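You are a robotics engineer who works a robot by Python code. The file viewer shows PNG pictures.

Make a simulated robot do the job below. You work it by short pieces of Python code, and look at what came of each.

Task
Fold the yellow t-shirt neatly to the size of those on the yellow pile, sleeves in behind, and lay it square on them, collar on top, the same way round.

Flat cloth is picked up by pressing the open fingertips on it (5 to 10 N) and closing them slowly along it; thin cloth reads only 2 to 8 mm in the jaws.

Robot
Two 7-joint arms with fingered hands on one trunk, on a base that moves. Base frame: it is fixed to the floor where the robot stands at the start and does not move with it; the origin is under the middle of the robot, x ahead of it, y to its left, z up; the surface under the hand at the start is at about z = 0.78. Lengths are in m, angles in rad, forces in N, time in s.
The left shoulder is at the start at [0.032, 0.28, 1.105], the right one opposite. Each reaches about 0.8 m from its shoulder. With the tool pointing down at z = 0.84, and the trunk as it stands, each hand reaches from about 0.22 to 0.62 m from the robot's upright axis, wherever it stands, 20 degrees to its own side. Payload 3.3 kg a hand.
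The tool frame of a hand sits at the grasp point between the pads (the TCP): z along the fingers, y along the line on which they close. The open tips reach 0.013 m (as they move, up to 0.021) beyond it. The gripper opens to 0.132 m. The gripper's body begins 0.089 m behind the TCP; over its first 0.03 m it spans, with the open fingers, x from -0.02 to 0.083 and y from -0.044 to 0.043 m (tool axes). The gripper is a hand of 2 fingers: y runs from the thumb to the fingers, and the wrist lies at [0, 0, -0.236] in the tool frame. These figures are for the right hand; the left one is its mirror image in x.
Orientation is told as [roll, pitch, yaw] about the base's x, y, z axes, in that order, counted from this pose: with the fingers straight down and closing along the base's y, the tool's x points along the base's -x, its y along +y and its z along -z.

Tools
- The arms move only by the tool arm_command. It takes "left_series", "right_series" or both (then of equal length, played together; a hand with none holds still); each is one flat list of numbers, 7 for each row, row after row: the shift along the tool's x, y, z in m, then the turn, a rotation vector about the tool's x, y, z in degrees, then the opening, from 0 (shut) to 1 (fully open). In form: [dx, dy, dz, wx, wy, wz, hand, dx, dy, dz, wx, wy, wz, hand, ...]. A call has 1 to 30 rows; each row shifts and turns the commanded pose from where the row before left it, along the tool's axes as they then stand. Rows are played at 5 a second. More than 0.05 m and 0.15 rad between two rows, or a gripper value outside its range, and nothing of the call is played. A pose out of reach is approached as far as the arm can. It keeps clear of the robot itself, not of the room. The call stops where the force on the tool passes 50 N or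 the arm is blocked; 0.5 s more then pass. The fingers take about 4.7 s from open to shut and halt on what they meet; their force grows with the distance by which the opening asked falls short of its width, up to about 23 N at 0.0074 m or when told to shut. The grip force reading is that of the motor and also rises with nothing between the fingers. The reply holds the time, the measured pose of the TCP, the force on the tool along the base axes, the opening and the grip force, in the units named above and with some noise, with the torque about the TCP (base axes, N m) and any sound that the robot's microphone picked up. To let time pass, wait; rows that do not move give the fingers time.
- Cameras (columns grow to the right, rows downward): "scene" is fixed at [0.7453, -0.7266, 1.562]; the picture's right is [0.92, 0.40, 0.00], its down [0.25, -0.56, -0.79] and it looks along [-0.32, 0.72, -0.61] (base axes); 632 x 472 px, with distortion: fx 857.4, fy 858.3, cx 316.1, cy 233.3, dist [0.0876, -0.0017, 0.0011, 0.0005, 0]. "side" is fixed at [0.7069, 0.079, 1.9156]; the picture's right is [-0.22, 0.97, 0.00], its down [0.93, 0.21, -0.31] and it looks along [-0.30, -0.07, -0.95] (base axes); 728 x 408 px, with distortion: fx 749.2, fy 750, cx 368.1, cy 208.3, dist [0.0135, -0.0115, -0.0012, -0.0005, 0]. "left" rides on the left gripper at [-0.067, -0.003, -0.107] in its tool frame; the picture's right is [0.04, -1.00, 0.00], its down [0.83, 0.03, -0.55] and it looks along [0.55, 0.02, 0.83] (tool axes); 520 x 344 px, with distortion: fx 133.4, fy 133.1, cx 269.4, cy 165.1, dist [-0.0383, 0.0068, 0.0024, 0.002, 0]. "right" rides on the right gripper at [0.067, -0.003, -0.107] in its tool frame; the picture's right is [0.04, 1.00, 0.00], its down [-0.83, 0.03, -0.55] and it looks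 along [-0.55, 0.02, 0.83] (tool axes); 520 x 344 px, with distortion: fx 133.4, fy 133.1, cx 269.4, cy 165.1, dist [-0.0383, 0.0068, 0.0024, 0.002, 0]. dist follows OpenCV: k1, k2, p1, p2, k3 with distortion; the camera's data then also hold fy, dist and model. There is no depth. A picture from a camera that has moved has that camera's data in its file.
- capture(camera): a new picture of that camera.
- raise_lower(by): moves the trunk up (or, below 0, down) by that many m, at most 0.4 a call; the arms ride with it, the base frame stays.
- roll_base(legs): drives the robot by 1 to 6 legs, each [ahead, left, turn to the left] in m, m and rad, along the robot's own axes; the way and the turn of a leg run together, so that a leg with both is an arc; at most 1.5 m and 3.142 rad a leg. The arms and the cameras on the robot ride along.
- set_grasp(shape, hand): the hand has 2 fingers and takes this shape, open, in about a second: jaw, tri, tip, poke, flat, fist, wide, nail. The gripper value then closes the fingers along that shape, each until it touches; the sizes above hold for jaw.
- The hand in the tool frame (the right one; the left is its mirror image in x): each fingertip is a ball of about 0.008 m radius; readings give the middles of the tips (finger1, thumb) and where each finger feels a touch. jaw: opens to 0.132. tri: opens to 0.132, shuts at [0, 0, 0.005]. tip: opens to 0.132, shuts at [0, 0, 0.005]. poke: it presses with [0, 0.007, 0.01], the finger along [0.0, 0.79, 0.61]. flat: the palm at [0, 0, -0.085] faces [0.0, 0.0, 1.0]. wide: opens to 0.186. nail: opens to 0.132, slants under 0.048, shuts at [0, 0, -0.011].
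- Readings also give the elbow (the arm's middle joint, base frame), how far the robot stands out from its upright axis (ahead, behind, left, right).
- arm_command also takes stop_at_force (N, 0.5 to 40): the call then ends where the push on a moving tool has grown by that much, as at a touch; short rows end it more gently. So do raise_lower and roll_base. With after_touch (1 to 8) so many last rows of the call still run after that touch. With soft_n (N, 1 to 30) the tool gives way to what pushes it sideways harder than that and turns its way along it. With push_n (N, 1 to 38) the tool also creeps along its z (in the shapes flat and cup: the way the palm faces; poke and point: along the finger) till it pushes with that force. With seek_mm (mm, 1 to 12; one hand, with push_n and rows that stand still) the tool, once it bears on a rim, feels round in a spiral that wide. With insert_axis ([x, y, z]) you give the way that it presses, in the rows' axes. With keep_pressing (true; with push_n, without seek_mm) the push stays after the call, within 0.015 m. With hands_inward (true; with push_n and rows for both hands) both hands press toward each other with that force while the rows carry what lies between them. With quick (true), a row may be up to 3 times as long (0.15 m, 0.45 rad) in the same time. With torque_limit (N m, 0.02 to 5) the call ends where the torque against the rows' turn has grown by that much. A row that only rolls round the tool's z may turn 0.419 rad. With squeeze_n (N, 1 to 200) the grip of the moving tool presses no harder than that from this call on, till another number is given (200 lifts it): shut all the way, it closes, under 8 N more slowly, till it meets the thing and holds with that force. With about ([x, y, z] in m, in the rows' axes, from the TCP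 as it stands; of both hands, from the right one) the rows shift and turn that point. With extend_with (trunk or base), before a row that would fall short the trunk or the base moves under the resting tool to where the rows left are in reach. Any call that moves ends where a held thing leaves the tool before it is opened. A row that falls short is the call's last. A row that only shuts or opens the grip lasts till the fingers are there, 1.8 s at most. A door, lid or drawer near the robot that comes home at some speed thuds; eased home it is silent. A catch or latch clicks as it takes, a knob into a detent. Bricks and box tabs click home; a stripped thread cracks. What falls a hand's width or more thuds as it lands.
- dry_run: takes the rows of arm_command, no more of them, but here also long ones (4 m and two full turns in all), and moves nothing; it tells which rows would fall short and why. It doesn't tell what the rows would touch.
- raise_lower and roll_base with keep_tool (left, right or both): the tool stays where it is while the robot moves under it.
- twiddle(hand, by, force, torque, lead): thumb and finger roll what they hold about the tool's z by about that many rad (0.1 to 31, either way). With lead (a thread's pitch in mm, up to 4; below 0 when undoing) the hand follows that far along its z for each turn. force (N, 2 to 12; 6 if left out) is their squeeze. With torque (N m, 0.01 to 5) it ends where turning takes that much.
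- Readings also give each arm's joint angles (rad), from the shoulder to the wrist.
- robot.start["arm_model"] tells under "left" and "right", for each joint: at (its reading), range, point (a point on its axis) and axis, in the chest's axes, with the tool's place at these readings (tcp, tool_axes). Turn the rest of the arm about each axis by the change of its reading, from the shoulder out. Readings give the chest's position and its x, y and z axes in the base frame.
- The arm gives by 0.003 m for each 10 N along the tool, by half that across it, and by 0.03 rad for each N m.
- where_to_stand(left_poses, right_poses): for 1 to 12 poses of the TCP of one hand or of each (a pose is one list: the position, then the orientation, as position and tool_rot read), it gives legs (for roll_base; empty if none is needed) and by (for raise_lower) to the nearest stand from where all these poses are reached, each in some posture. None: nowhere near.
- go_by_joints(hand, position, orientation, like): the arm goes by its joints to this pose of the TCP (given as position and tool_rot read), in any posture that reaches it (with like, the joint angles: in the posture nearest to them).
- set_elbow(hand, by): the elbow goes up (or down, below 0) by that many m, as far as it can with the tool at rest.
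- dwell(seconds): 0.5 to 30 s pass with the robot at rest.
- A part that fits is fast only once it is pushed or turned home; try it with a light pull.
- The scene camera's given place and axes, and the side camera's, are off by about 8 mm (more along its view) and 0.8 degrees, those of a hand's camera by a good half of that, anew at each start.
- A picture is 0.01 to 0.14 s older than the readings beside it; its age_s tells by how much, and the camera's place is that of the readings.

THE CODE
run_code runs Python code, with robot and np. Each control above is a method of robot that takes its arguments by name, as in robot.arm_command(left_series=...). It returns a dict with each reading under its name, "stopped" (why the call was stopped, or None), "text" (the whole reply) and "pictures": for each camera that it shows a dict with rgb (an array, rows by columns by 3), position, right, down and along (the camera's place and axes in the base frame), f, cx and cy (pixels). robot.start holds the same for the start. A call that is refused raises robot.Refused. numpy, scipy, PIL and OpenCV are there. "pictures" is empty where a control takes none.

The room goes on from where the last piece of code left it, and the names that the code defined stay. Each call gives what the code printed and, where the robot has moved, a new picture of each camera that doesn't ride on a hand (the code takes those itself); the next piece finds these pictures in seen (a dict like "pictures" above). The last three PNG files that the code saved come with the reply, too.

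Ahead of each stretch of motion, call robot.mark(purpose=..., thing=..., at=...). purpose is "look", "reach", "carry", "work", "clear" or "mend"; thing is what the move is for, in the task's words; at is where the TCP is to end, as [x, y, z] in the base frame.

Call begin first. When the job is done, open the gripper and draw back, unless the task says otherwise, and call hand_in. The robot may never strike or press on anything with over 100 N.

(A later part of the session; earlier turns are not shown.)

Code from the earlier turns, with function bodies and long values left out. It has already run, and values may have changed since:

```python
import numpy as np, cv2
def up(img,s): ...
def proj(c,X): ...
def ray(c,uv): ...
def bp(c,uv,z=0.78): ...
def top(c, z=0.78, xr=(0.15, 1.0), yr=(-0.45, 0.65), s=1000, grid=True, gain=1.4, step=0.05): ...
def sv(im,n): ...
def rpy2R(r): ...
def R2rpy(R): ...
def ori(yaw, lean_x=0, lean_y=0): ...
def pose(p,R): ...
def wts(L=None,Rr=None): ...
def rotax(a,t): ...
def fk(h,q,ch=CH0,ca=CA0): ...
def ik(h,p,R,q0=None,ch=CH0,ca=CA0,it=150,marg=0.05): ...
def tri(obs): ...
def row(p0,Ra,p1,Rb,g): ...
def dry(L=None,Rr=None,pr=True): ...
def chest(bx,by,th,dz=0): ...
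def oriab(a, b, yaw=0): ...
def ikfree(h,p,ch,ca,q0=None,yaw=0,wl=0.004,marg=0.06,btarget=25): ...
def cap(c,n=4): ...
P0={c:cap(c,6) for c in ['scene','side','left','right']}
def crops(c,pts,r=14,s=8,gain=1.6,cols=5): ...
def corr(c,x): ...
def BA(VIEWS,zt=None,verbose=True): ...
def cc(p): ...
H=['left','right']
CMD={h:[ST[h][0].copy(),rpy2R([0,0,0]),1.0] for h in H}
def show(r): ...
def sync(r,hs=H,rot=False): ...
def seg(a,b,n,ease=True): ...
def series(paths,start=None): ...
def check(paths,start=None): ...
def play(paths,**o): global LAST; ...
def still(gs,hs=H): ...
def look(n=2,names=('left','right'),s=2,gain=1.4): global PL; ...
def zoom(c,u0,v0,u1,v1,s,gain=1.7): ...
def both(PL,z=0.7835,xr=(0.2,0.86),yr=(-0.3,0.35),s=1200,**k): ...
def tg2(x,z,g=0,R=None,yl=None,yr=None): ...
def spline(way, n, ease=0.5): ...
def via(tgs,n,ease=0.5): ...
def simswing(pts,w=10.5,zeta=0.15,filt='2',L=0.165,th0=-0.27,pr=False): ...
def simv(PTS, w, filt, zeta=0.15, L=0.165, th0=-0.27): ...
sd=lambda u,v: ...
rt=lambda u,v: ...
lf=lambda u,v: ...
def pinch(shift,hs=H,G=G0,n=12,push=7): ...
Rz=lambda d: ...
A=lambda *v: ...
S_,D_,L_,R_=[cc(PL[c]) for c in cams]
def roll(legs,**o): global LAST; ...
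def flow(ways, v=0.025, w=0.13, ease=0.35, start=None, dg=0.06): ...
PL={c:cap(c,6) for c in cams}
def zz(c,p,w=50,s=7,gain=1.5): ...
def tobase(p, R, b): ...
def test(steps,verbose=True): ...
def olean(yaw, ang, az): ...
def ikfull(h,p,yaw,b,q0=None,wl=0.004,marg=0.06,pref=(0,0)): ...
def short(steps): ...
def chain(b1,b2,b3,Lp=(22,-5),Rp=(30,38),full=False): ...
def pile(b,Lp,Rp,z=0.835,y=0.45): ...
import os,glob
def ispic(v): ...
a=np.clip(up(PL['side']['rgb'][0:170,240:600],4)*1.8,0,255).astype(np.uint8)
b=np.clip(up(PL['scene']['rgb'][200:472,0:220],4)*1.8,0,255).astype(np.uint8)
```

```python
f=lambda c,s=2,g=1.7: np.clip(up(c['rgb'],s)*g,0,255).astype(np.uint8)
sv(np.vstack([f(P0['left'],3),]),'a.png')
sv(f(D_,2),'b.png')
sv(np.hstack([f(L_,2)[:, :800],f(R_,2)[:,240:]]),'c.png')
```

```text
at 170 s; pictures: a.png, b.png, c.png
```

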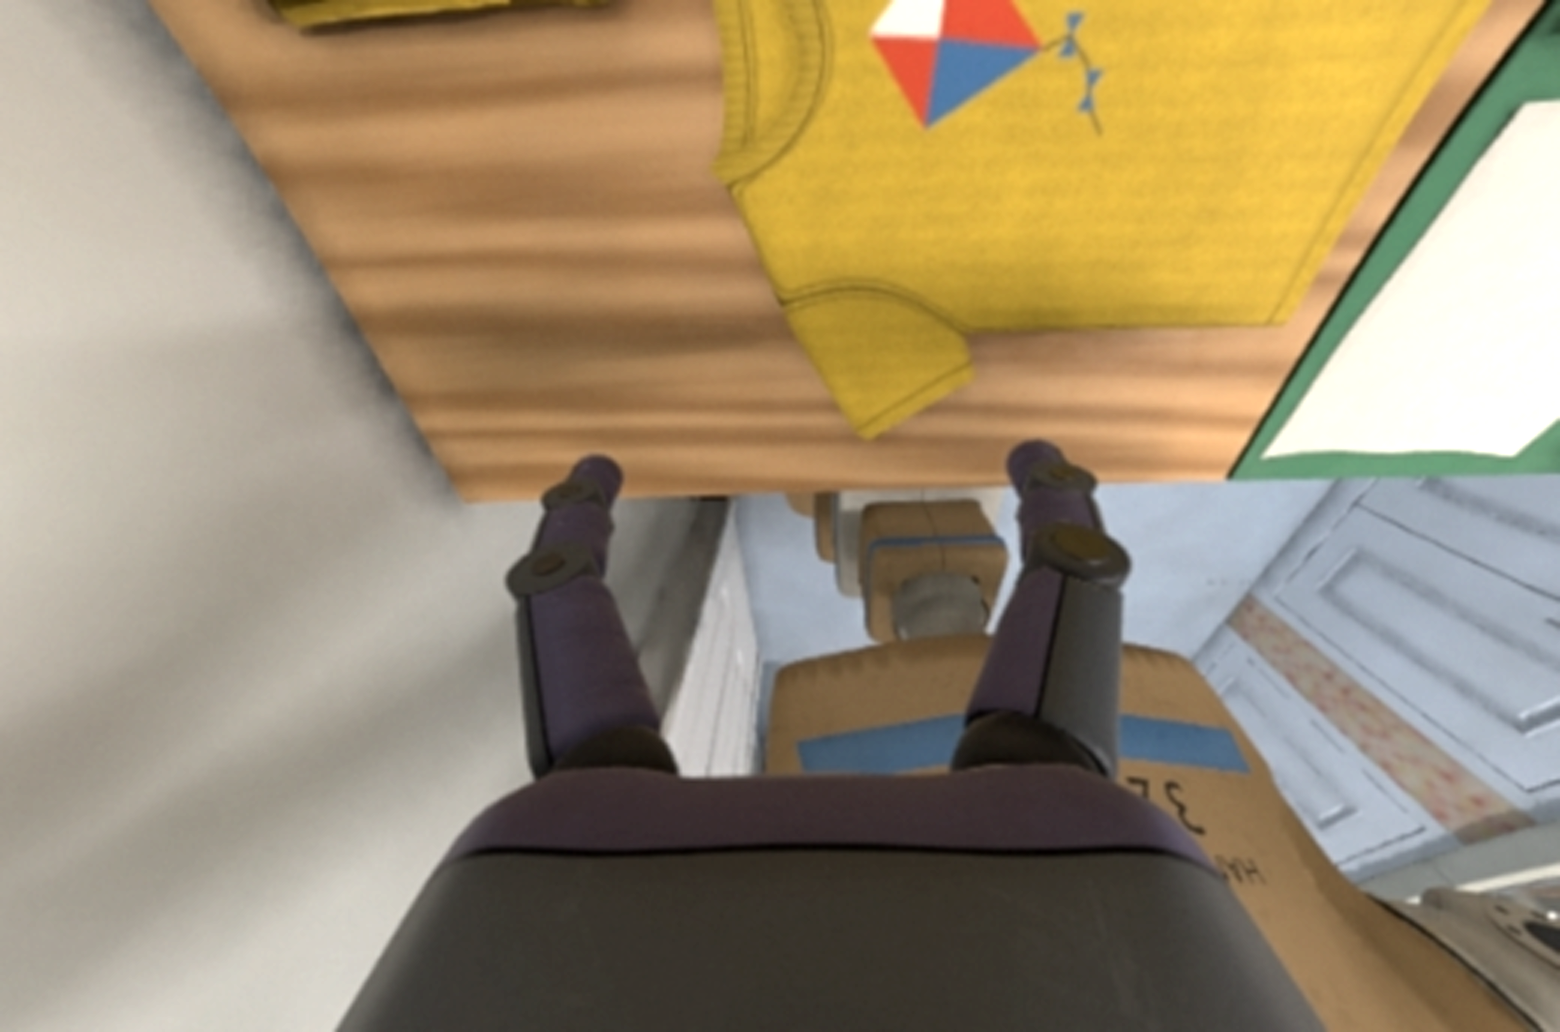

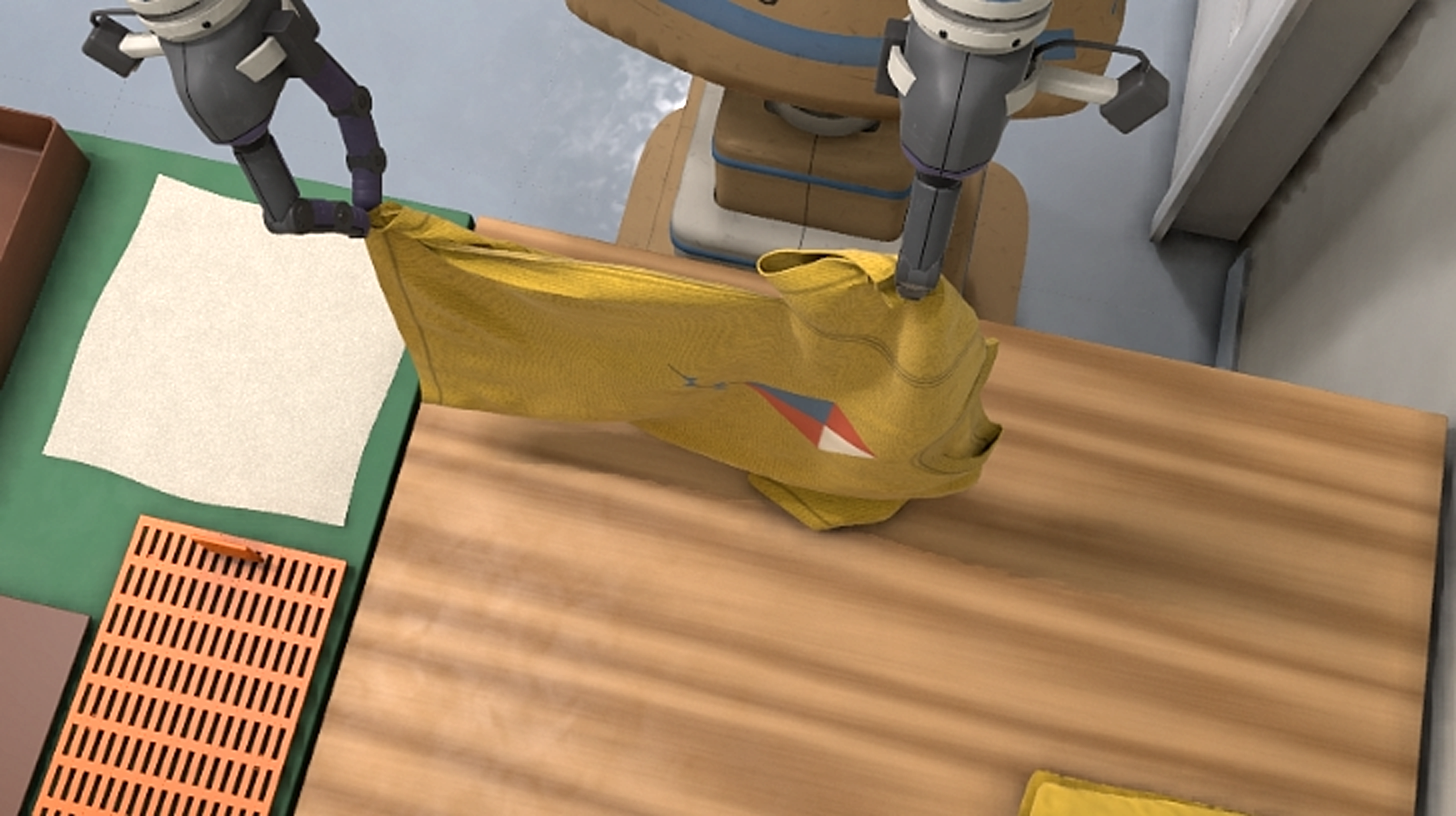

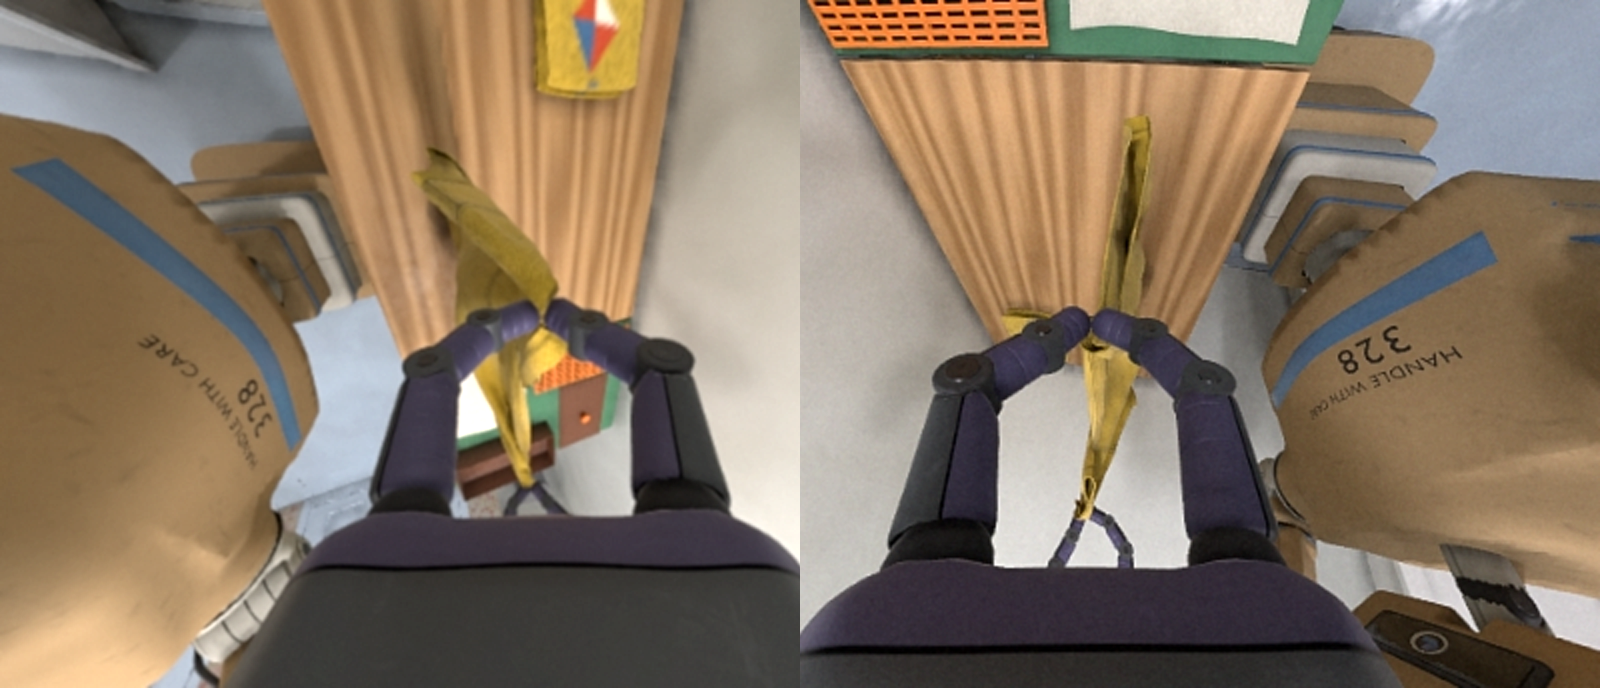

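```python
S=cc(PL['scene']); D=cc(PL['side'])
sd=lambda u,v:(240+u/4,v/4); sc=lambda u,v:(u/4,200+v/4)
for nm,a,b in [('brown seam at blue',(430,380),(663,357)),('brown seam foot',(462,562),(653,452)),('brown FR corner blue',(265,528),(478,315)),('brown FL corner blue',(552,235),(860,385))]:
    print(nm,tri([S,D],[sc(*a),sd(*b)]) if tri.__code__.co_argcount==2 else None)
```

```text
brown seam at blue None
brown seam foot None
brown FR corner blue None
brown FL corner blue None
at 170 s; pictures: none, as the robot has not moved
```

```python
for nm,a,b in [('brown seam at blue',(430,380),(663,357)),('brown seam foot',(462,562),(653,452)),('brown FR corner blue',(265,528),(478,315)),('brown FL corner blue',(552,235),(860,385))]:
    X,e=tri([(S,sc(*a)),(D,sd(*b))]); print(nm,np.round(X,3),e)
for z in (0.55,0.6,0.65):
    print('grey',z,np.round(bp(D,[sd(388,470),sd(636,535),sd(895,578)],z),3).tolist())
for z in (0.1,0.2,0.3):
    print('plate',z,np.round(bp(D,[sd(405,212),sd(330,290),sd(278,480),sd(1030,322),sd(1098,420),sd(1088,550)],z),3).tolist())
# plate rear corners from the earlier hand pictures
Lc,Rc=L_,R_
print(tri([(Rc,((1425-800+240)/2,45/2)),(D,sd(355,245))]))
print(tri([(Lc,(196/2,152/2)),(D,sd(1080,360))]))
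print('door foot',np.round(bp(D_,[(1157/2,240/2),(1240/2,245/2),(1220/2,365/2)],0.0),3))
```

```text
brown seam at blue [0.092 0.002 0.71 ] [array([-0.2, -0.1]), array([0. , 0.1])]
brown seam foot [0.092 0.002 0.616] [array([0.7, 0.3]), array([ 0. , -0.6])]
brown FR corner blue [ 0.087 -0.083  0.709] [array([1.4, 0.6]), array([-0. , -1.3])]
brown FL corner blue [0.086 0.09  0.709] [array([-0.2, -0.1]), array([0. , 0.1])]
grey 0.55 [[0.101, -0.128, 0.55], [0.108, -0.001, 0.55], [0.103, 0.128, 0.55]]
grey 0.6 [[0.123, -0.121, 0.6], [0.13, 0.002, 0.6], [0.125, 0.126, 0.6]]
grey 0.65 [[0.145, -0.113, 0.65], [0.152, 0.005, 0.65], [0.147, 0.124, 0.65]]
plate 0.1 [[-0.288, -0.229, 0.1], [-0.22, -0.264, 0.1], [-0.076, -0.265, 0.1], [-0.299, 0.2, 0.1], [-0.238, 0.257, 0.1], [-0.144, 0.265, 0.1]]
plate 0.2 [[-0.233, -0.212, 0.2], [-0.168, -0.246, 0.2], [-0.033, -0.246, 0.2], [-0.244, 0.193, 0.2], [-0.186, 0.247, 0.2], [-0.097, 0.255, 0.2]]
plate 0.3 [[-0.179, -0.195, 0.3], [-0.117, -0.227, 0.3], [0.01, -0.227, 0.3], [-0.188, 0.186, 0.3], [-0.134, 0.237, 0.3], [-0.05, 0.244, 0.3]]
(array([-0.19820663, -0.23764349,  0.19574394]), [array([1.8, 0. ]), array([-0.3,  2.5])])
(array([-0.09565084,  0.2131591 ,  0.43078827]), [array([-0.1,  1.5]), array([2.1, 1.8])])
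door foot [[-0.283  0.448  0.   ]
 [-0.301  0.561  0.   ]
 [-0.118  0.556  0.   ]]
at 170 s; pictures: none, as the robot has not moved
```

```python
fs=sorted(glob.glob('pics/*')); print(len(fs)); print(fs[:10],fs[-10:])
```

```text
2078
['pics/000_left.json', 'pics/000_left.png', 'pics/000_right.json', 'pics/000_right.png', 'pics/000_scene.json', 'pics/000_scene.png', 'pics/000_side.json', 'pics/000_side.png', 'pics/001_scene.json', 'pics/001_scene.png'] ['pics/995_right.json', 'pics/995_right.png', 'pics/996_right.json', 'pics/996_right.png', 'pics/997_right.json', 'pics/997_right.png', 'pics/999_scene.json', 'pics/999_scene.png', 'pics/999_side.json', 'pics/999_side.png']
at 170 s; pictures: none, as the robot has not moved
```

```python
import json
print(open('pics/995_right.json').read()[:600])
rows=[]
for fn in glob.glob('pics/*_left.json')+glob.glob('pics/*_right.json'):
    j=json.load(open(fn)); p=j.get('position')
    if p and p[0]<0.30: rows.append((int(os.path.basename(fn).split('_')[0]),os.path.basename(fn),np.round(p,2).tolist(),np.round(j['along'],2).tolist()))
seenp=set()
for r in sorted(rows):
    k=tuple(r[2])
    if k not in seenp: seenp.add(k); print(r)
```

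```text
{"position": [0.3822, -0.169, 0.9257], "right": [-0.0378, 0.9991, -0.0154], "down": [0.5163, 0.0328, 0.8558], "along": [0.8556, 0.0244, -0.5171], "f": 133.4, "cx": 269.4, "cy": 165.1, "fy": 133.1, "dist": [-0.0383, 0.0068, 0.0024, 0.002, 0], "model": "radial", "age_s": 0.041}
(264, '264_left.json', [0.28, 0.25, 0.9], [0.26, -0.55, -0.79])
(268, '268_right.json', [0.28, -0.27, 0.9], [0.26, 0.55, -0.79])
(553, '553_left.json', [0.28, 0.25, 0.91], [-0.03, -0.55, -0.83])
(557, '557_right.json', [0.28, -0.27, 0.91], [-0.03, 0.55, -0.83])
(624, '624_right.json', [0.3, -0.26, 0.98], [-0.03, 0.56, -0.83])
(815, '815_left.json', [0.12, 0.16, 1.32], [0.29, -0.55, -0.78])
(819, '819_right.json', [0.15, -0.31, 1.23], [0.13, 0.8, -0.58])
at 170 s; pictures: none, as the robot has not moved
```

```python
from PIL import Image
def loadpic(n):
    j=json.load(open('pics/%s.json'%n)); j={k:(np.array(v) if isinstance(v,list) else v) for k,v in j.items()}
    j['rgb']=np.array(Image.open('pics/%s.png'%n).convert('RGB')); return j
La,Ra=loadpic('815_left'),loadpic('819_right')
sv(f(La,3,1.9),'a.png'); sv(f(Ra,3,1.9),'b.png')
c=[os.path.basename(x)[:-4] for x in glob.glob('pics/8[01]*_side.png')]; print(sorted(c))
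Db=loadpic(sorted(c)[-1]); sv(f(Db,2),'c.png')
```

```text
['811_side', '812_side', '813_side', '814_side']
at 170 s; pictures: a.png, b.png, c.png
```

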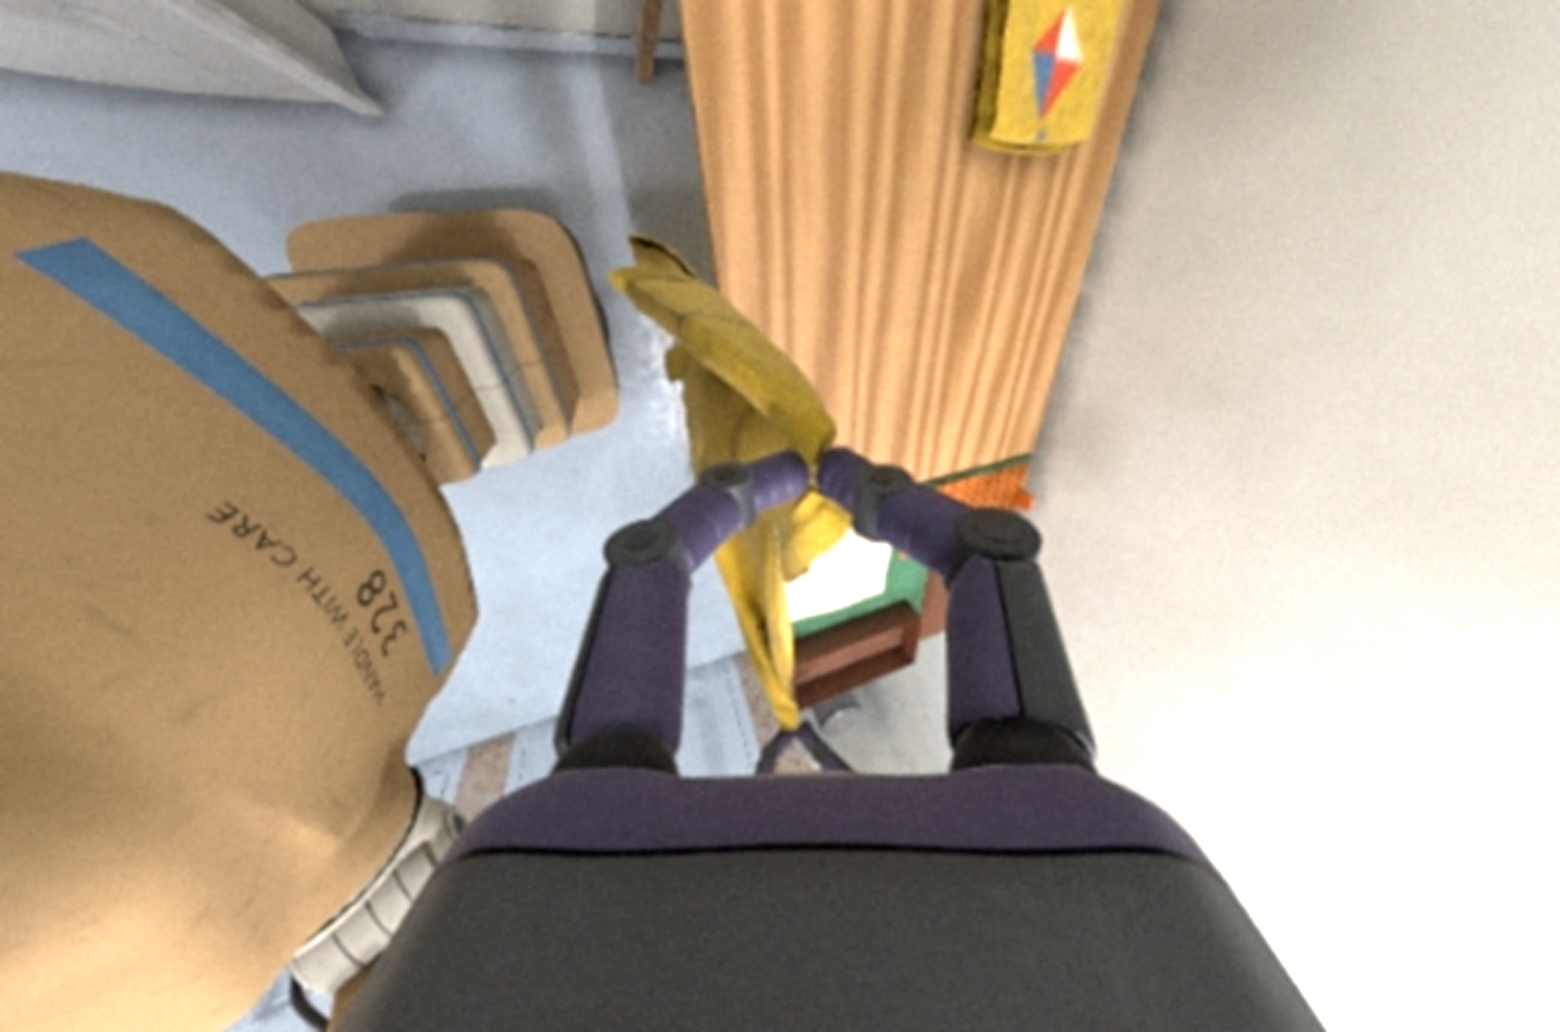

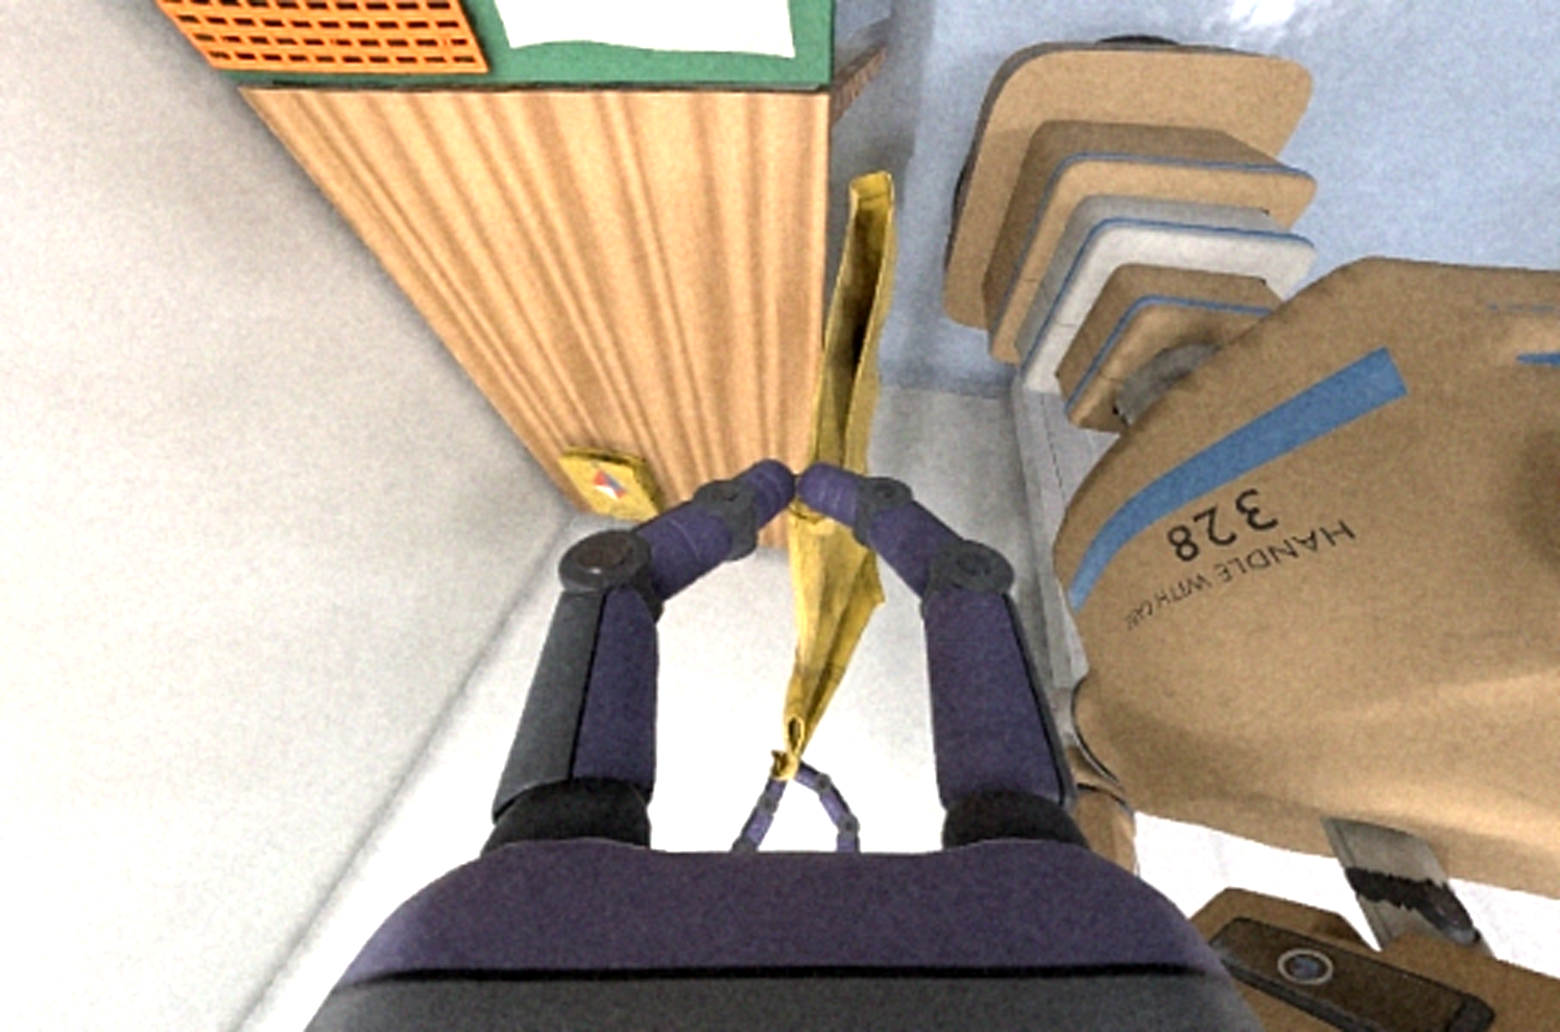

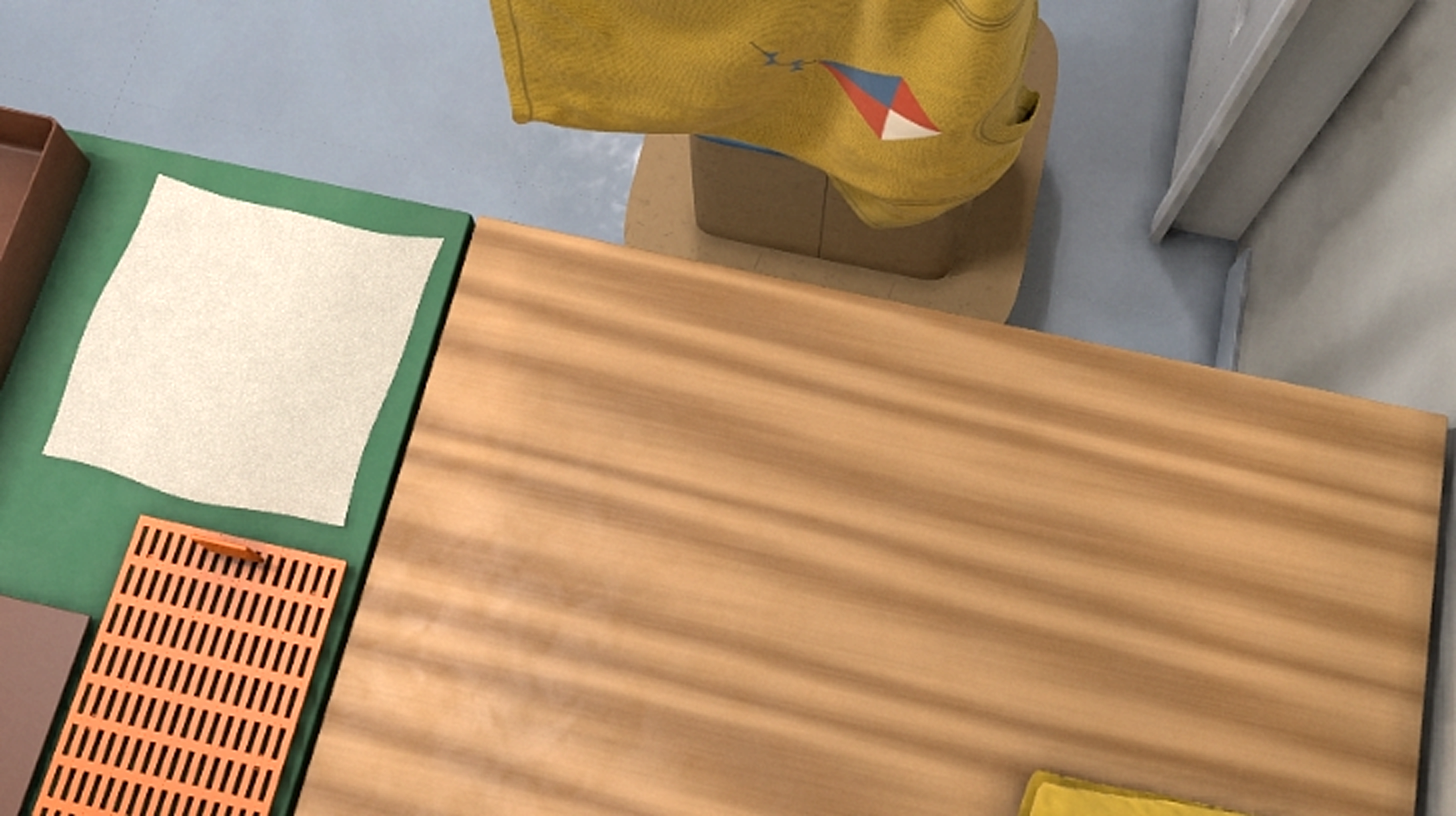

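```python
def pp(c,pts,z,s=3): return np.round(bp(c,[(u/s,v/s) for u,v in pts],z)[:,:2],3).tolist()
print('FL leg foot',pp(La,[(637,82),(655,82)],0.0),'skirting',pp(La,[(500,50),(680,68)],0.0))
print('FR leg foot',pp(Ra,[(886,47),(880,72)],0.0))
for z in (0.15,0.2,0.25):
    print(z,'L',pp(La,[(288,240),(310,220),(420,212),(520,210),(555,222),(580,262),(615,380),(612,420),(575,435)],z))
    print(z,'R',pp(Ra,[(1312,85),(1290,60),(1180,52),(1060,50),(1015,68),(990,115),(947,290),(955,320)],z))
sv(np.hstack([top(La,0.2,xr=(-0.6,0.4),yr=(-0.5,0.6),s=700,step=0.1),top(Ra,0.2,xr=(-0.6,0.4),yr=(-0.5,0.6),s=700,step=0.1)]),'a.png')
```

```text
FL leg foot [[0.241, 0.498], [0.282, 0.499]] skirting [[-0.024, 0.54], [0.345, 0.526]]
FR leg foot [[0.25, -0.233], [0.257, -0.196]]
0.15 L [[-0.473, 0.223], [-0.423, 0.252], [-0.244, 0.256], [-0.064, 0.25], [-0.004, 0.224], [0.023, 0.143], [0.023, -0.137], [-0.015, -0.244], [-0.119, -0.267]]
0.15 R [[-0.47, -0.214], [-0.415, -0.241], [-0.25, -0.247], [-0.062, -0.245], [0.004, -0.221], [0.025, -0.156], [0.018, 0.186], [-0.023, 0.264]]
0.2 L [[-0.447, 0.22], [-0.4, 0.248], [-0.228, 0.252], [-0.056, 0.246], [0.002, 0.221], [0.027, 0.144], [0.027, -0.124], [-0.009, -0.227], [-0.109, -0.249]]
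0.2 R [[-0.442, -0.219], [-0.389, -0.244], [-0.231, -0.25], [-0.052, -0.248], [0.01, -0.225], [0.031, -0.163], [0.024, 0.163], [-0.015, 0.237]]
0.25 L [[-0.422, 0.218], [-0.376, 0.245], [-0.212, 0.248], [-0.048, 0.242], [0.007, 0.219], [0.032, 0.145], [0.032, -0.112], [-0.003, -0.21], [-0.099, -0.23]]
0.25 R [[-0.413, -0.223], [-0.363, -0.248], [-0.213, -0.253], [-0.043, -0.251], [0.017, -0.23], [0.036, -0.17], [0.03, 0.14], [-0.008, 0.21]]
at 170 s; pictures: a.png
```

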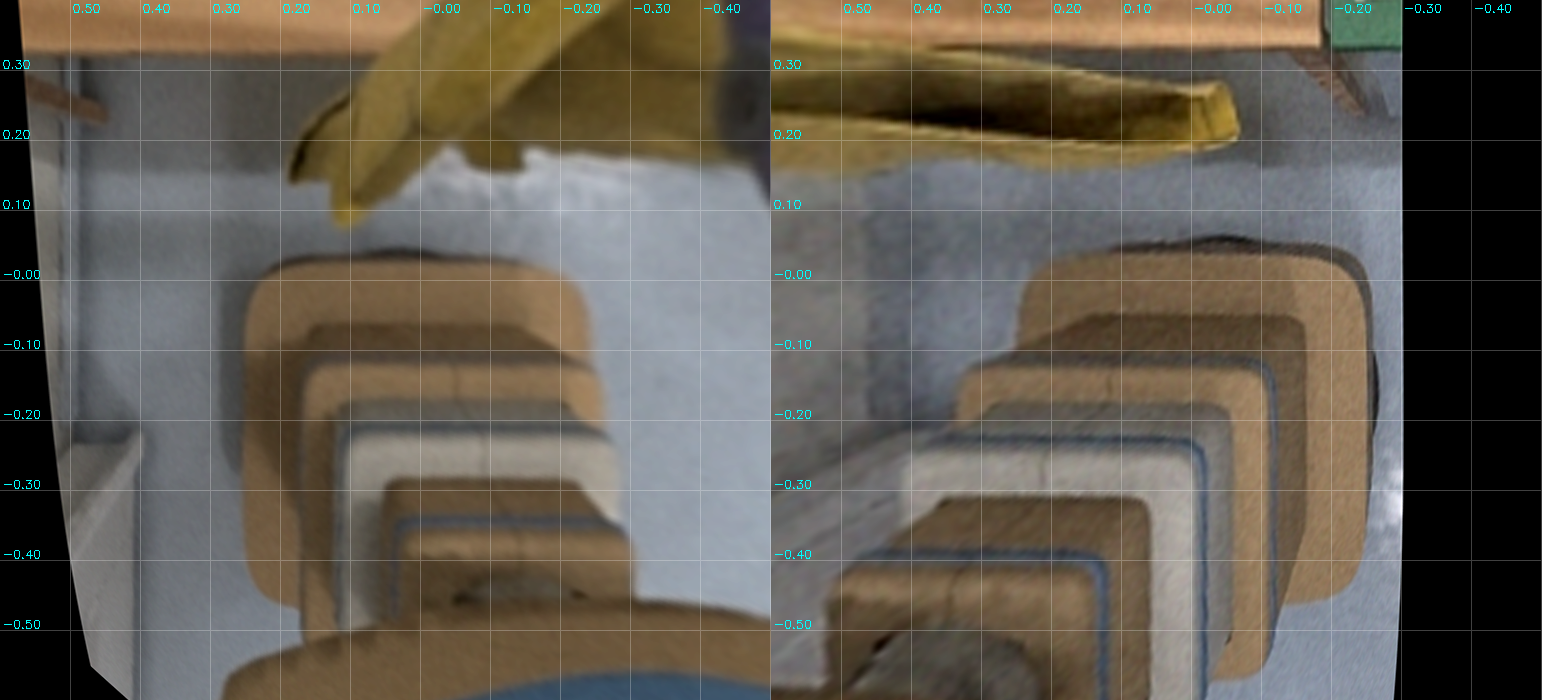

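```python
def clearance(b):
    Rb=rotax([0,0,1],np.radians(b[2]))[:2,:2]; out=[]
    for leg in ([(0.245,-0.195),(0.245,-0.235),(0.285,-0.195)],[(0.241,0.498),(0.282,0.498)]):
        d=[]
        for p in leg:
            q=np.abs(Rb.T@(np.array(p)-b[:2])); d1=np.linalg.norm(np.maximum(q-0.155,0))-0.095
            d2=min(np.linalg.norm(np.maximum(q-[0.28,0.06],0)),np.linalg.norm(np.maximum(q-[0.06,0.28],0)))
            d.append(min(d1,d2))
        out.append(round(min(d),3))
    return out
print('now',clearance((-0.006,-0.002,0)))
for b1,b2 in [((0.04,0.10,0),(0.04,0.10,-30)),((0.02,0.08,0),(0.02,0.08,-26)),((0.0,0.08,0),(0.0,0.08,-26)),((0.02,0.10,-4),(0.02,0.10,-30)),((-0.03,0.08,0),(-0.03,-0.10,0))]:
    print(b1,b2,min(clearance(np.array(b1)*(1-t)+np.array(b2)*t)[0] for t in np.linspace(0,1,11)),short(chain(b1,b2,None)))
print(clearance((0.09,0.15,25)))
```

```text
now [np.float64(0.008), np.float64(0.262)]
(0.04, 0.1, 0) (0.04, 0.1, -30) 0.045 OK
(0.02, 0.08, 0) (0.02, 0.08, -26) 0.041 OK
(0.0, 0.08, 0) (0.0, 0.08, -26) 0.054 left  row 3, 6, 7 (row 3: the arm would meet the robot's body; short by 0.019 m and 0.087 rad | right row 5 (row 5: the arm would meet the robot's body; short by 0.057 m and 0.262 rad
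(0.02, 0.1, -4) (0.02, 0.1, -30) 0.057 right row 5, 6 (row 5: the arm would meet the robot's body; short by 0.076 m and 0.349 rad
(-0.03, 0.08, 0) (-0.03, -0.1, 0) 0.025 left  row 2, 3, 5, 6, 7 (row 2: joint 3 at its end (1 is at the shoulder); short by 0.057 m and 0.244 rad
[np.float64(0.098), np.float64(0.066)]
at 170 s; pictures: scene, side
```

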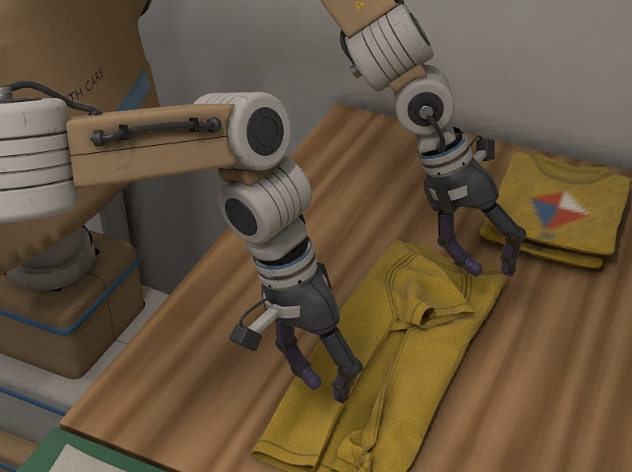

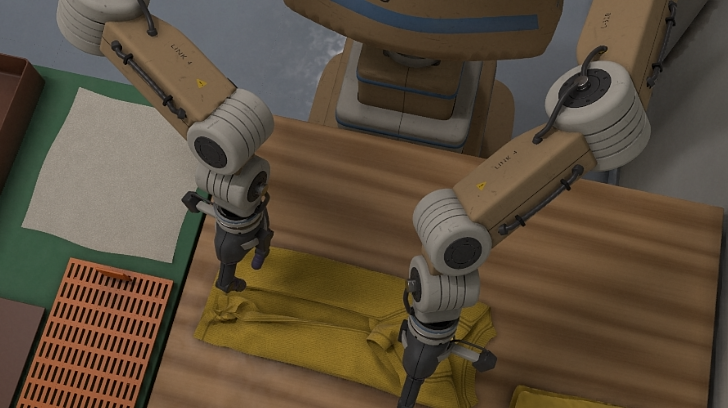

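```python
robot.mark(purpose='reach',thing='yellow t-shirt, shoulder corners',at=[0.605,0.175,0.82])
r=roll([[0.0,0.05,0.0],[0.053,0.052,0.0]])
for h in H: print(h,np.round(CMD[h][0],4),CMD[h][2])
PLs={c:cap(c,3) for c in ('scene','side','left')}
sv(np.hstack([top(cc(PLs[c]),0.785,xr=(0.42,0.66),yr=(0.10,0.26),s=3300,step=0.02) for c in ('scene','side','left')]),'b.png')
```

```text
stopped None clock 171.9
left [0.6666 0.2164 0.8634] [-0.462 -0.077  1.416] F [-0.2, -0.2, 0.0] gap 0.0292 grip 0.1 tips [[0.0003, 0.0217, 0.0049], [-0.0003, -0.0235, 0.0056]]
    q [1.936, -0.066, -2.199, 0.965, -0.958, 0.19, -0.597] elbow [0.363, 0.339, 1.178] cmd err [0. 0. 0.]
right [ 0.5584 -0.0485  0.8625] [-0.265 -0.086  1.271] F [-0.6, 0.7, -0.2] gap 0.0238 grip 0.0 tips [[-0.0003, 0.0196, 0.0054], [0.0001, -0.02, 0.0056]]
    q [1.995, 0.206, -1.967, 1.485, -1.197, 0.113, 0.026] elbow [0.358, -0.213, 1.2] cmd err [0. 0. 0.]
[0.0509, 0.1035, 0.003] [0.0689, 0.101, 1.1061] [0.66, 0.3, 0.34, 0.38]
left [0.6666 0.2164 0.8634] 0.22
right [ 0.5584 -0.0485  0.8625] 0.18
at 172 s; pictures: scene, side, b.png
```

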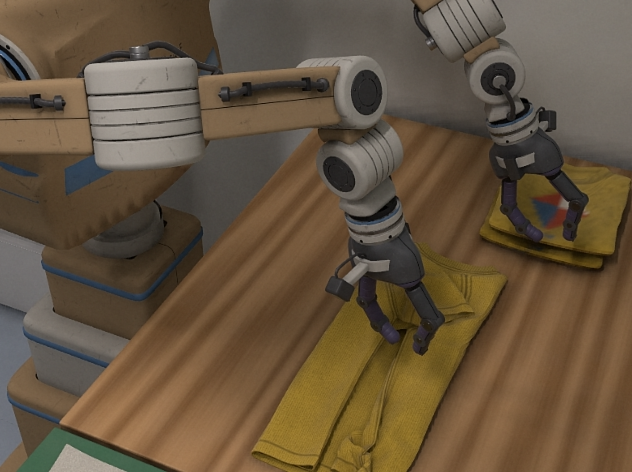

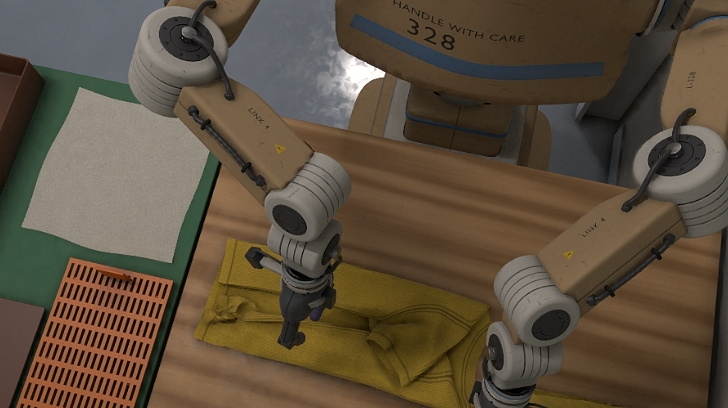

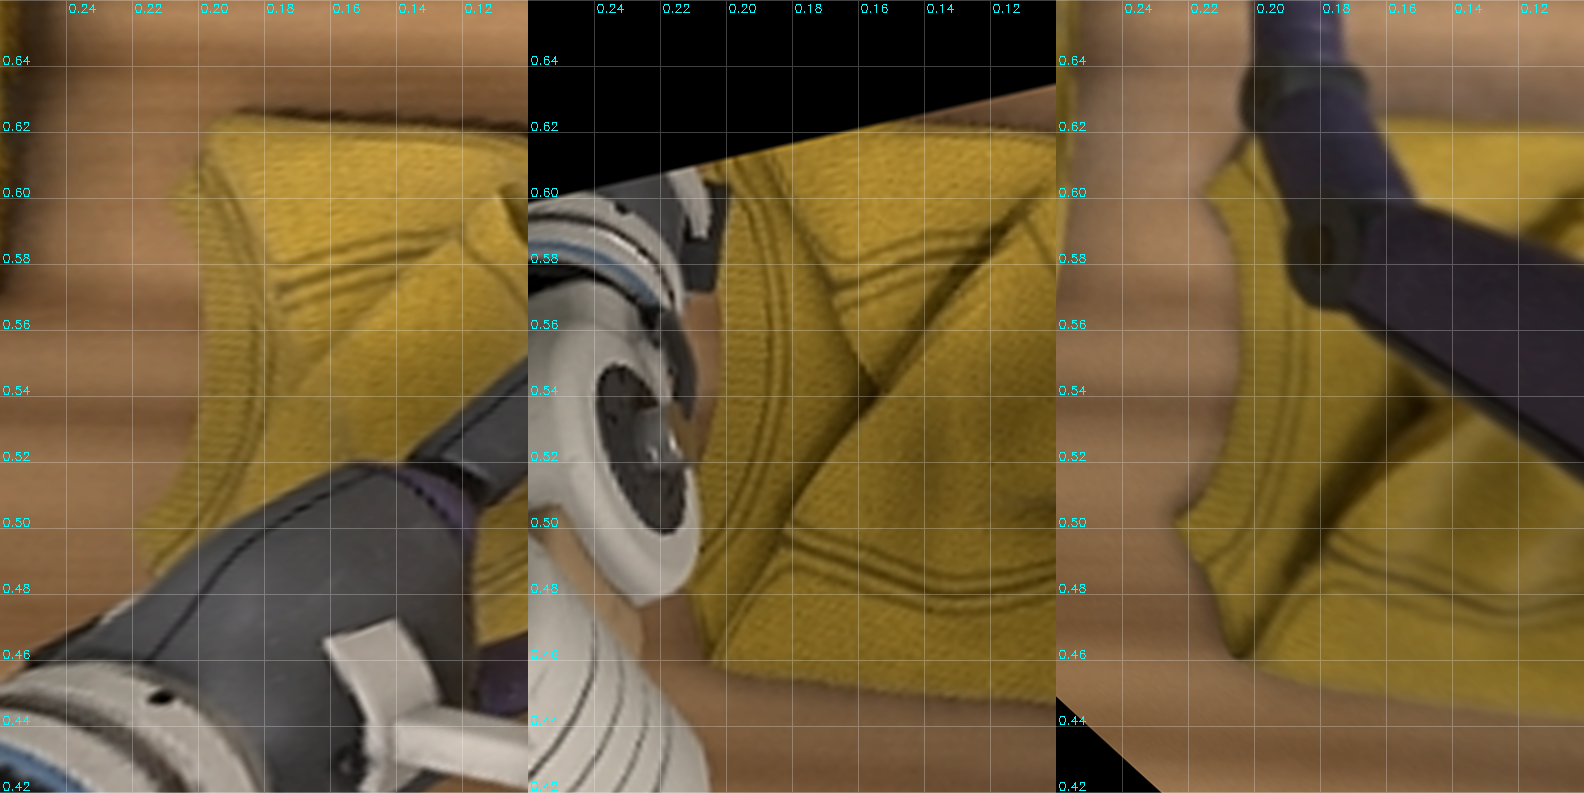

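```python
G1=0.20
RL1=olean(-48,22,-48); RR1=olean(42,30,42)
W={'left':[[A(0.632,0.197,0.86),olean(15,25,-25),0.21],[A(0.608,0.181,0.818),RL1,G1]],
   'right':[[A(0.50,0.10,0.862),olean(52,27,35),0.19],[A(0.471,0.1875,0.818),RR1,G1]]}
P=flow(W,v=0.025,w=0.125)
if check(P):
    play(P); look(3)
    sv(np.hstack([top(cc(PL['left']),0.785,xr=(0.54,0.70),yr=(0.10,0.26),s=4500,step=0.02)[:720,:720],top(cc(PL['right']),0.785,xr=(0.40,0.56),yr=(0.10,0.26),s=4500,step=0.02)[:720,:720]]),'b.png')
```

```text
left_series 21 max step 0.0058 0.122
right_series 21 max step 0.0164 0.053
every row is in reach
stopped None clock 177.1
left [0.608  0.1809 0.8183] [-0.003 -0.389 -0.836] F [0.1, 0.0, 0.2] gap 0.0274 grip 0.0 tips [[-0.0001, 0.0212, 0.0047], [0.0, -0.0234, 0.0036]]
    q [1.943, 0.075, -2.313, 1.216, -0.586, 0.363, -2.621] elbow [0.366, 0.382, 1.177] cmd err [ 0.  -0.1  0.3]
right [0.4708 0.1875 0.8181] [ 0.002 -0.522  0.731] F [-0.3, 0.6, -0.2] gap 0.027 grip 0.0 tips [[-0.0001, 0.0214, 0.0055], [0.0004, -0.0217, 0.0056]]
    q [1.735, -0.143, -1.765, 1.553, -1.058, -0.321, 0.932] elbow [0.366, -0.11, 1.13] cmd err [-0.2  0.   0.1]
[0.0508, 0.1034, 0.003] [0.0681, 0.1016, 1.1055] [0.6, 0.3, 0.36, 0.34]
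at 177 s; pictures: scene, side, a.png, b.png
```

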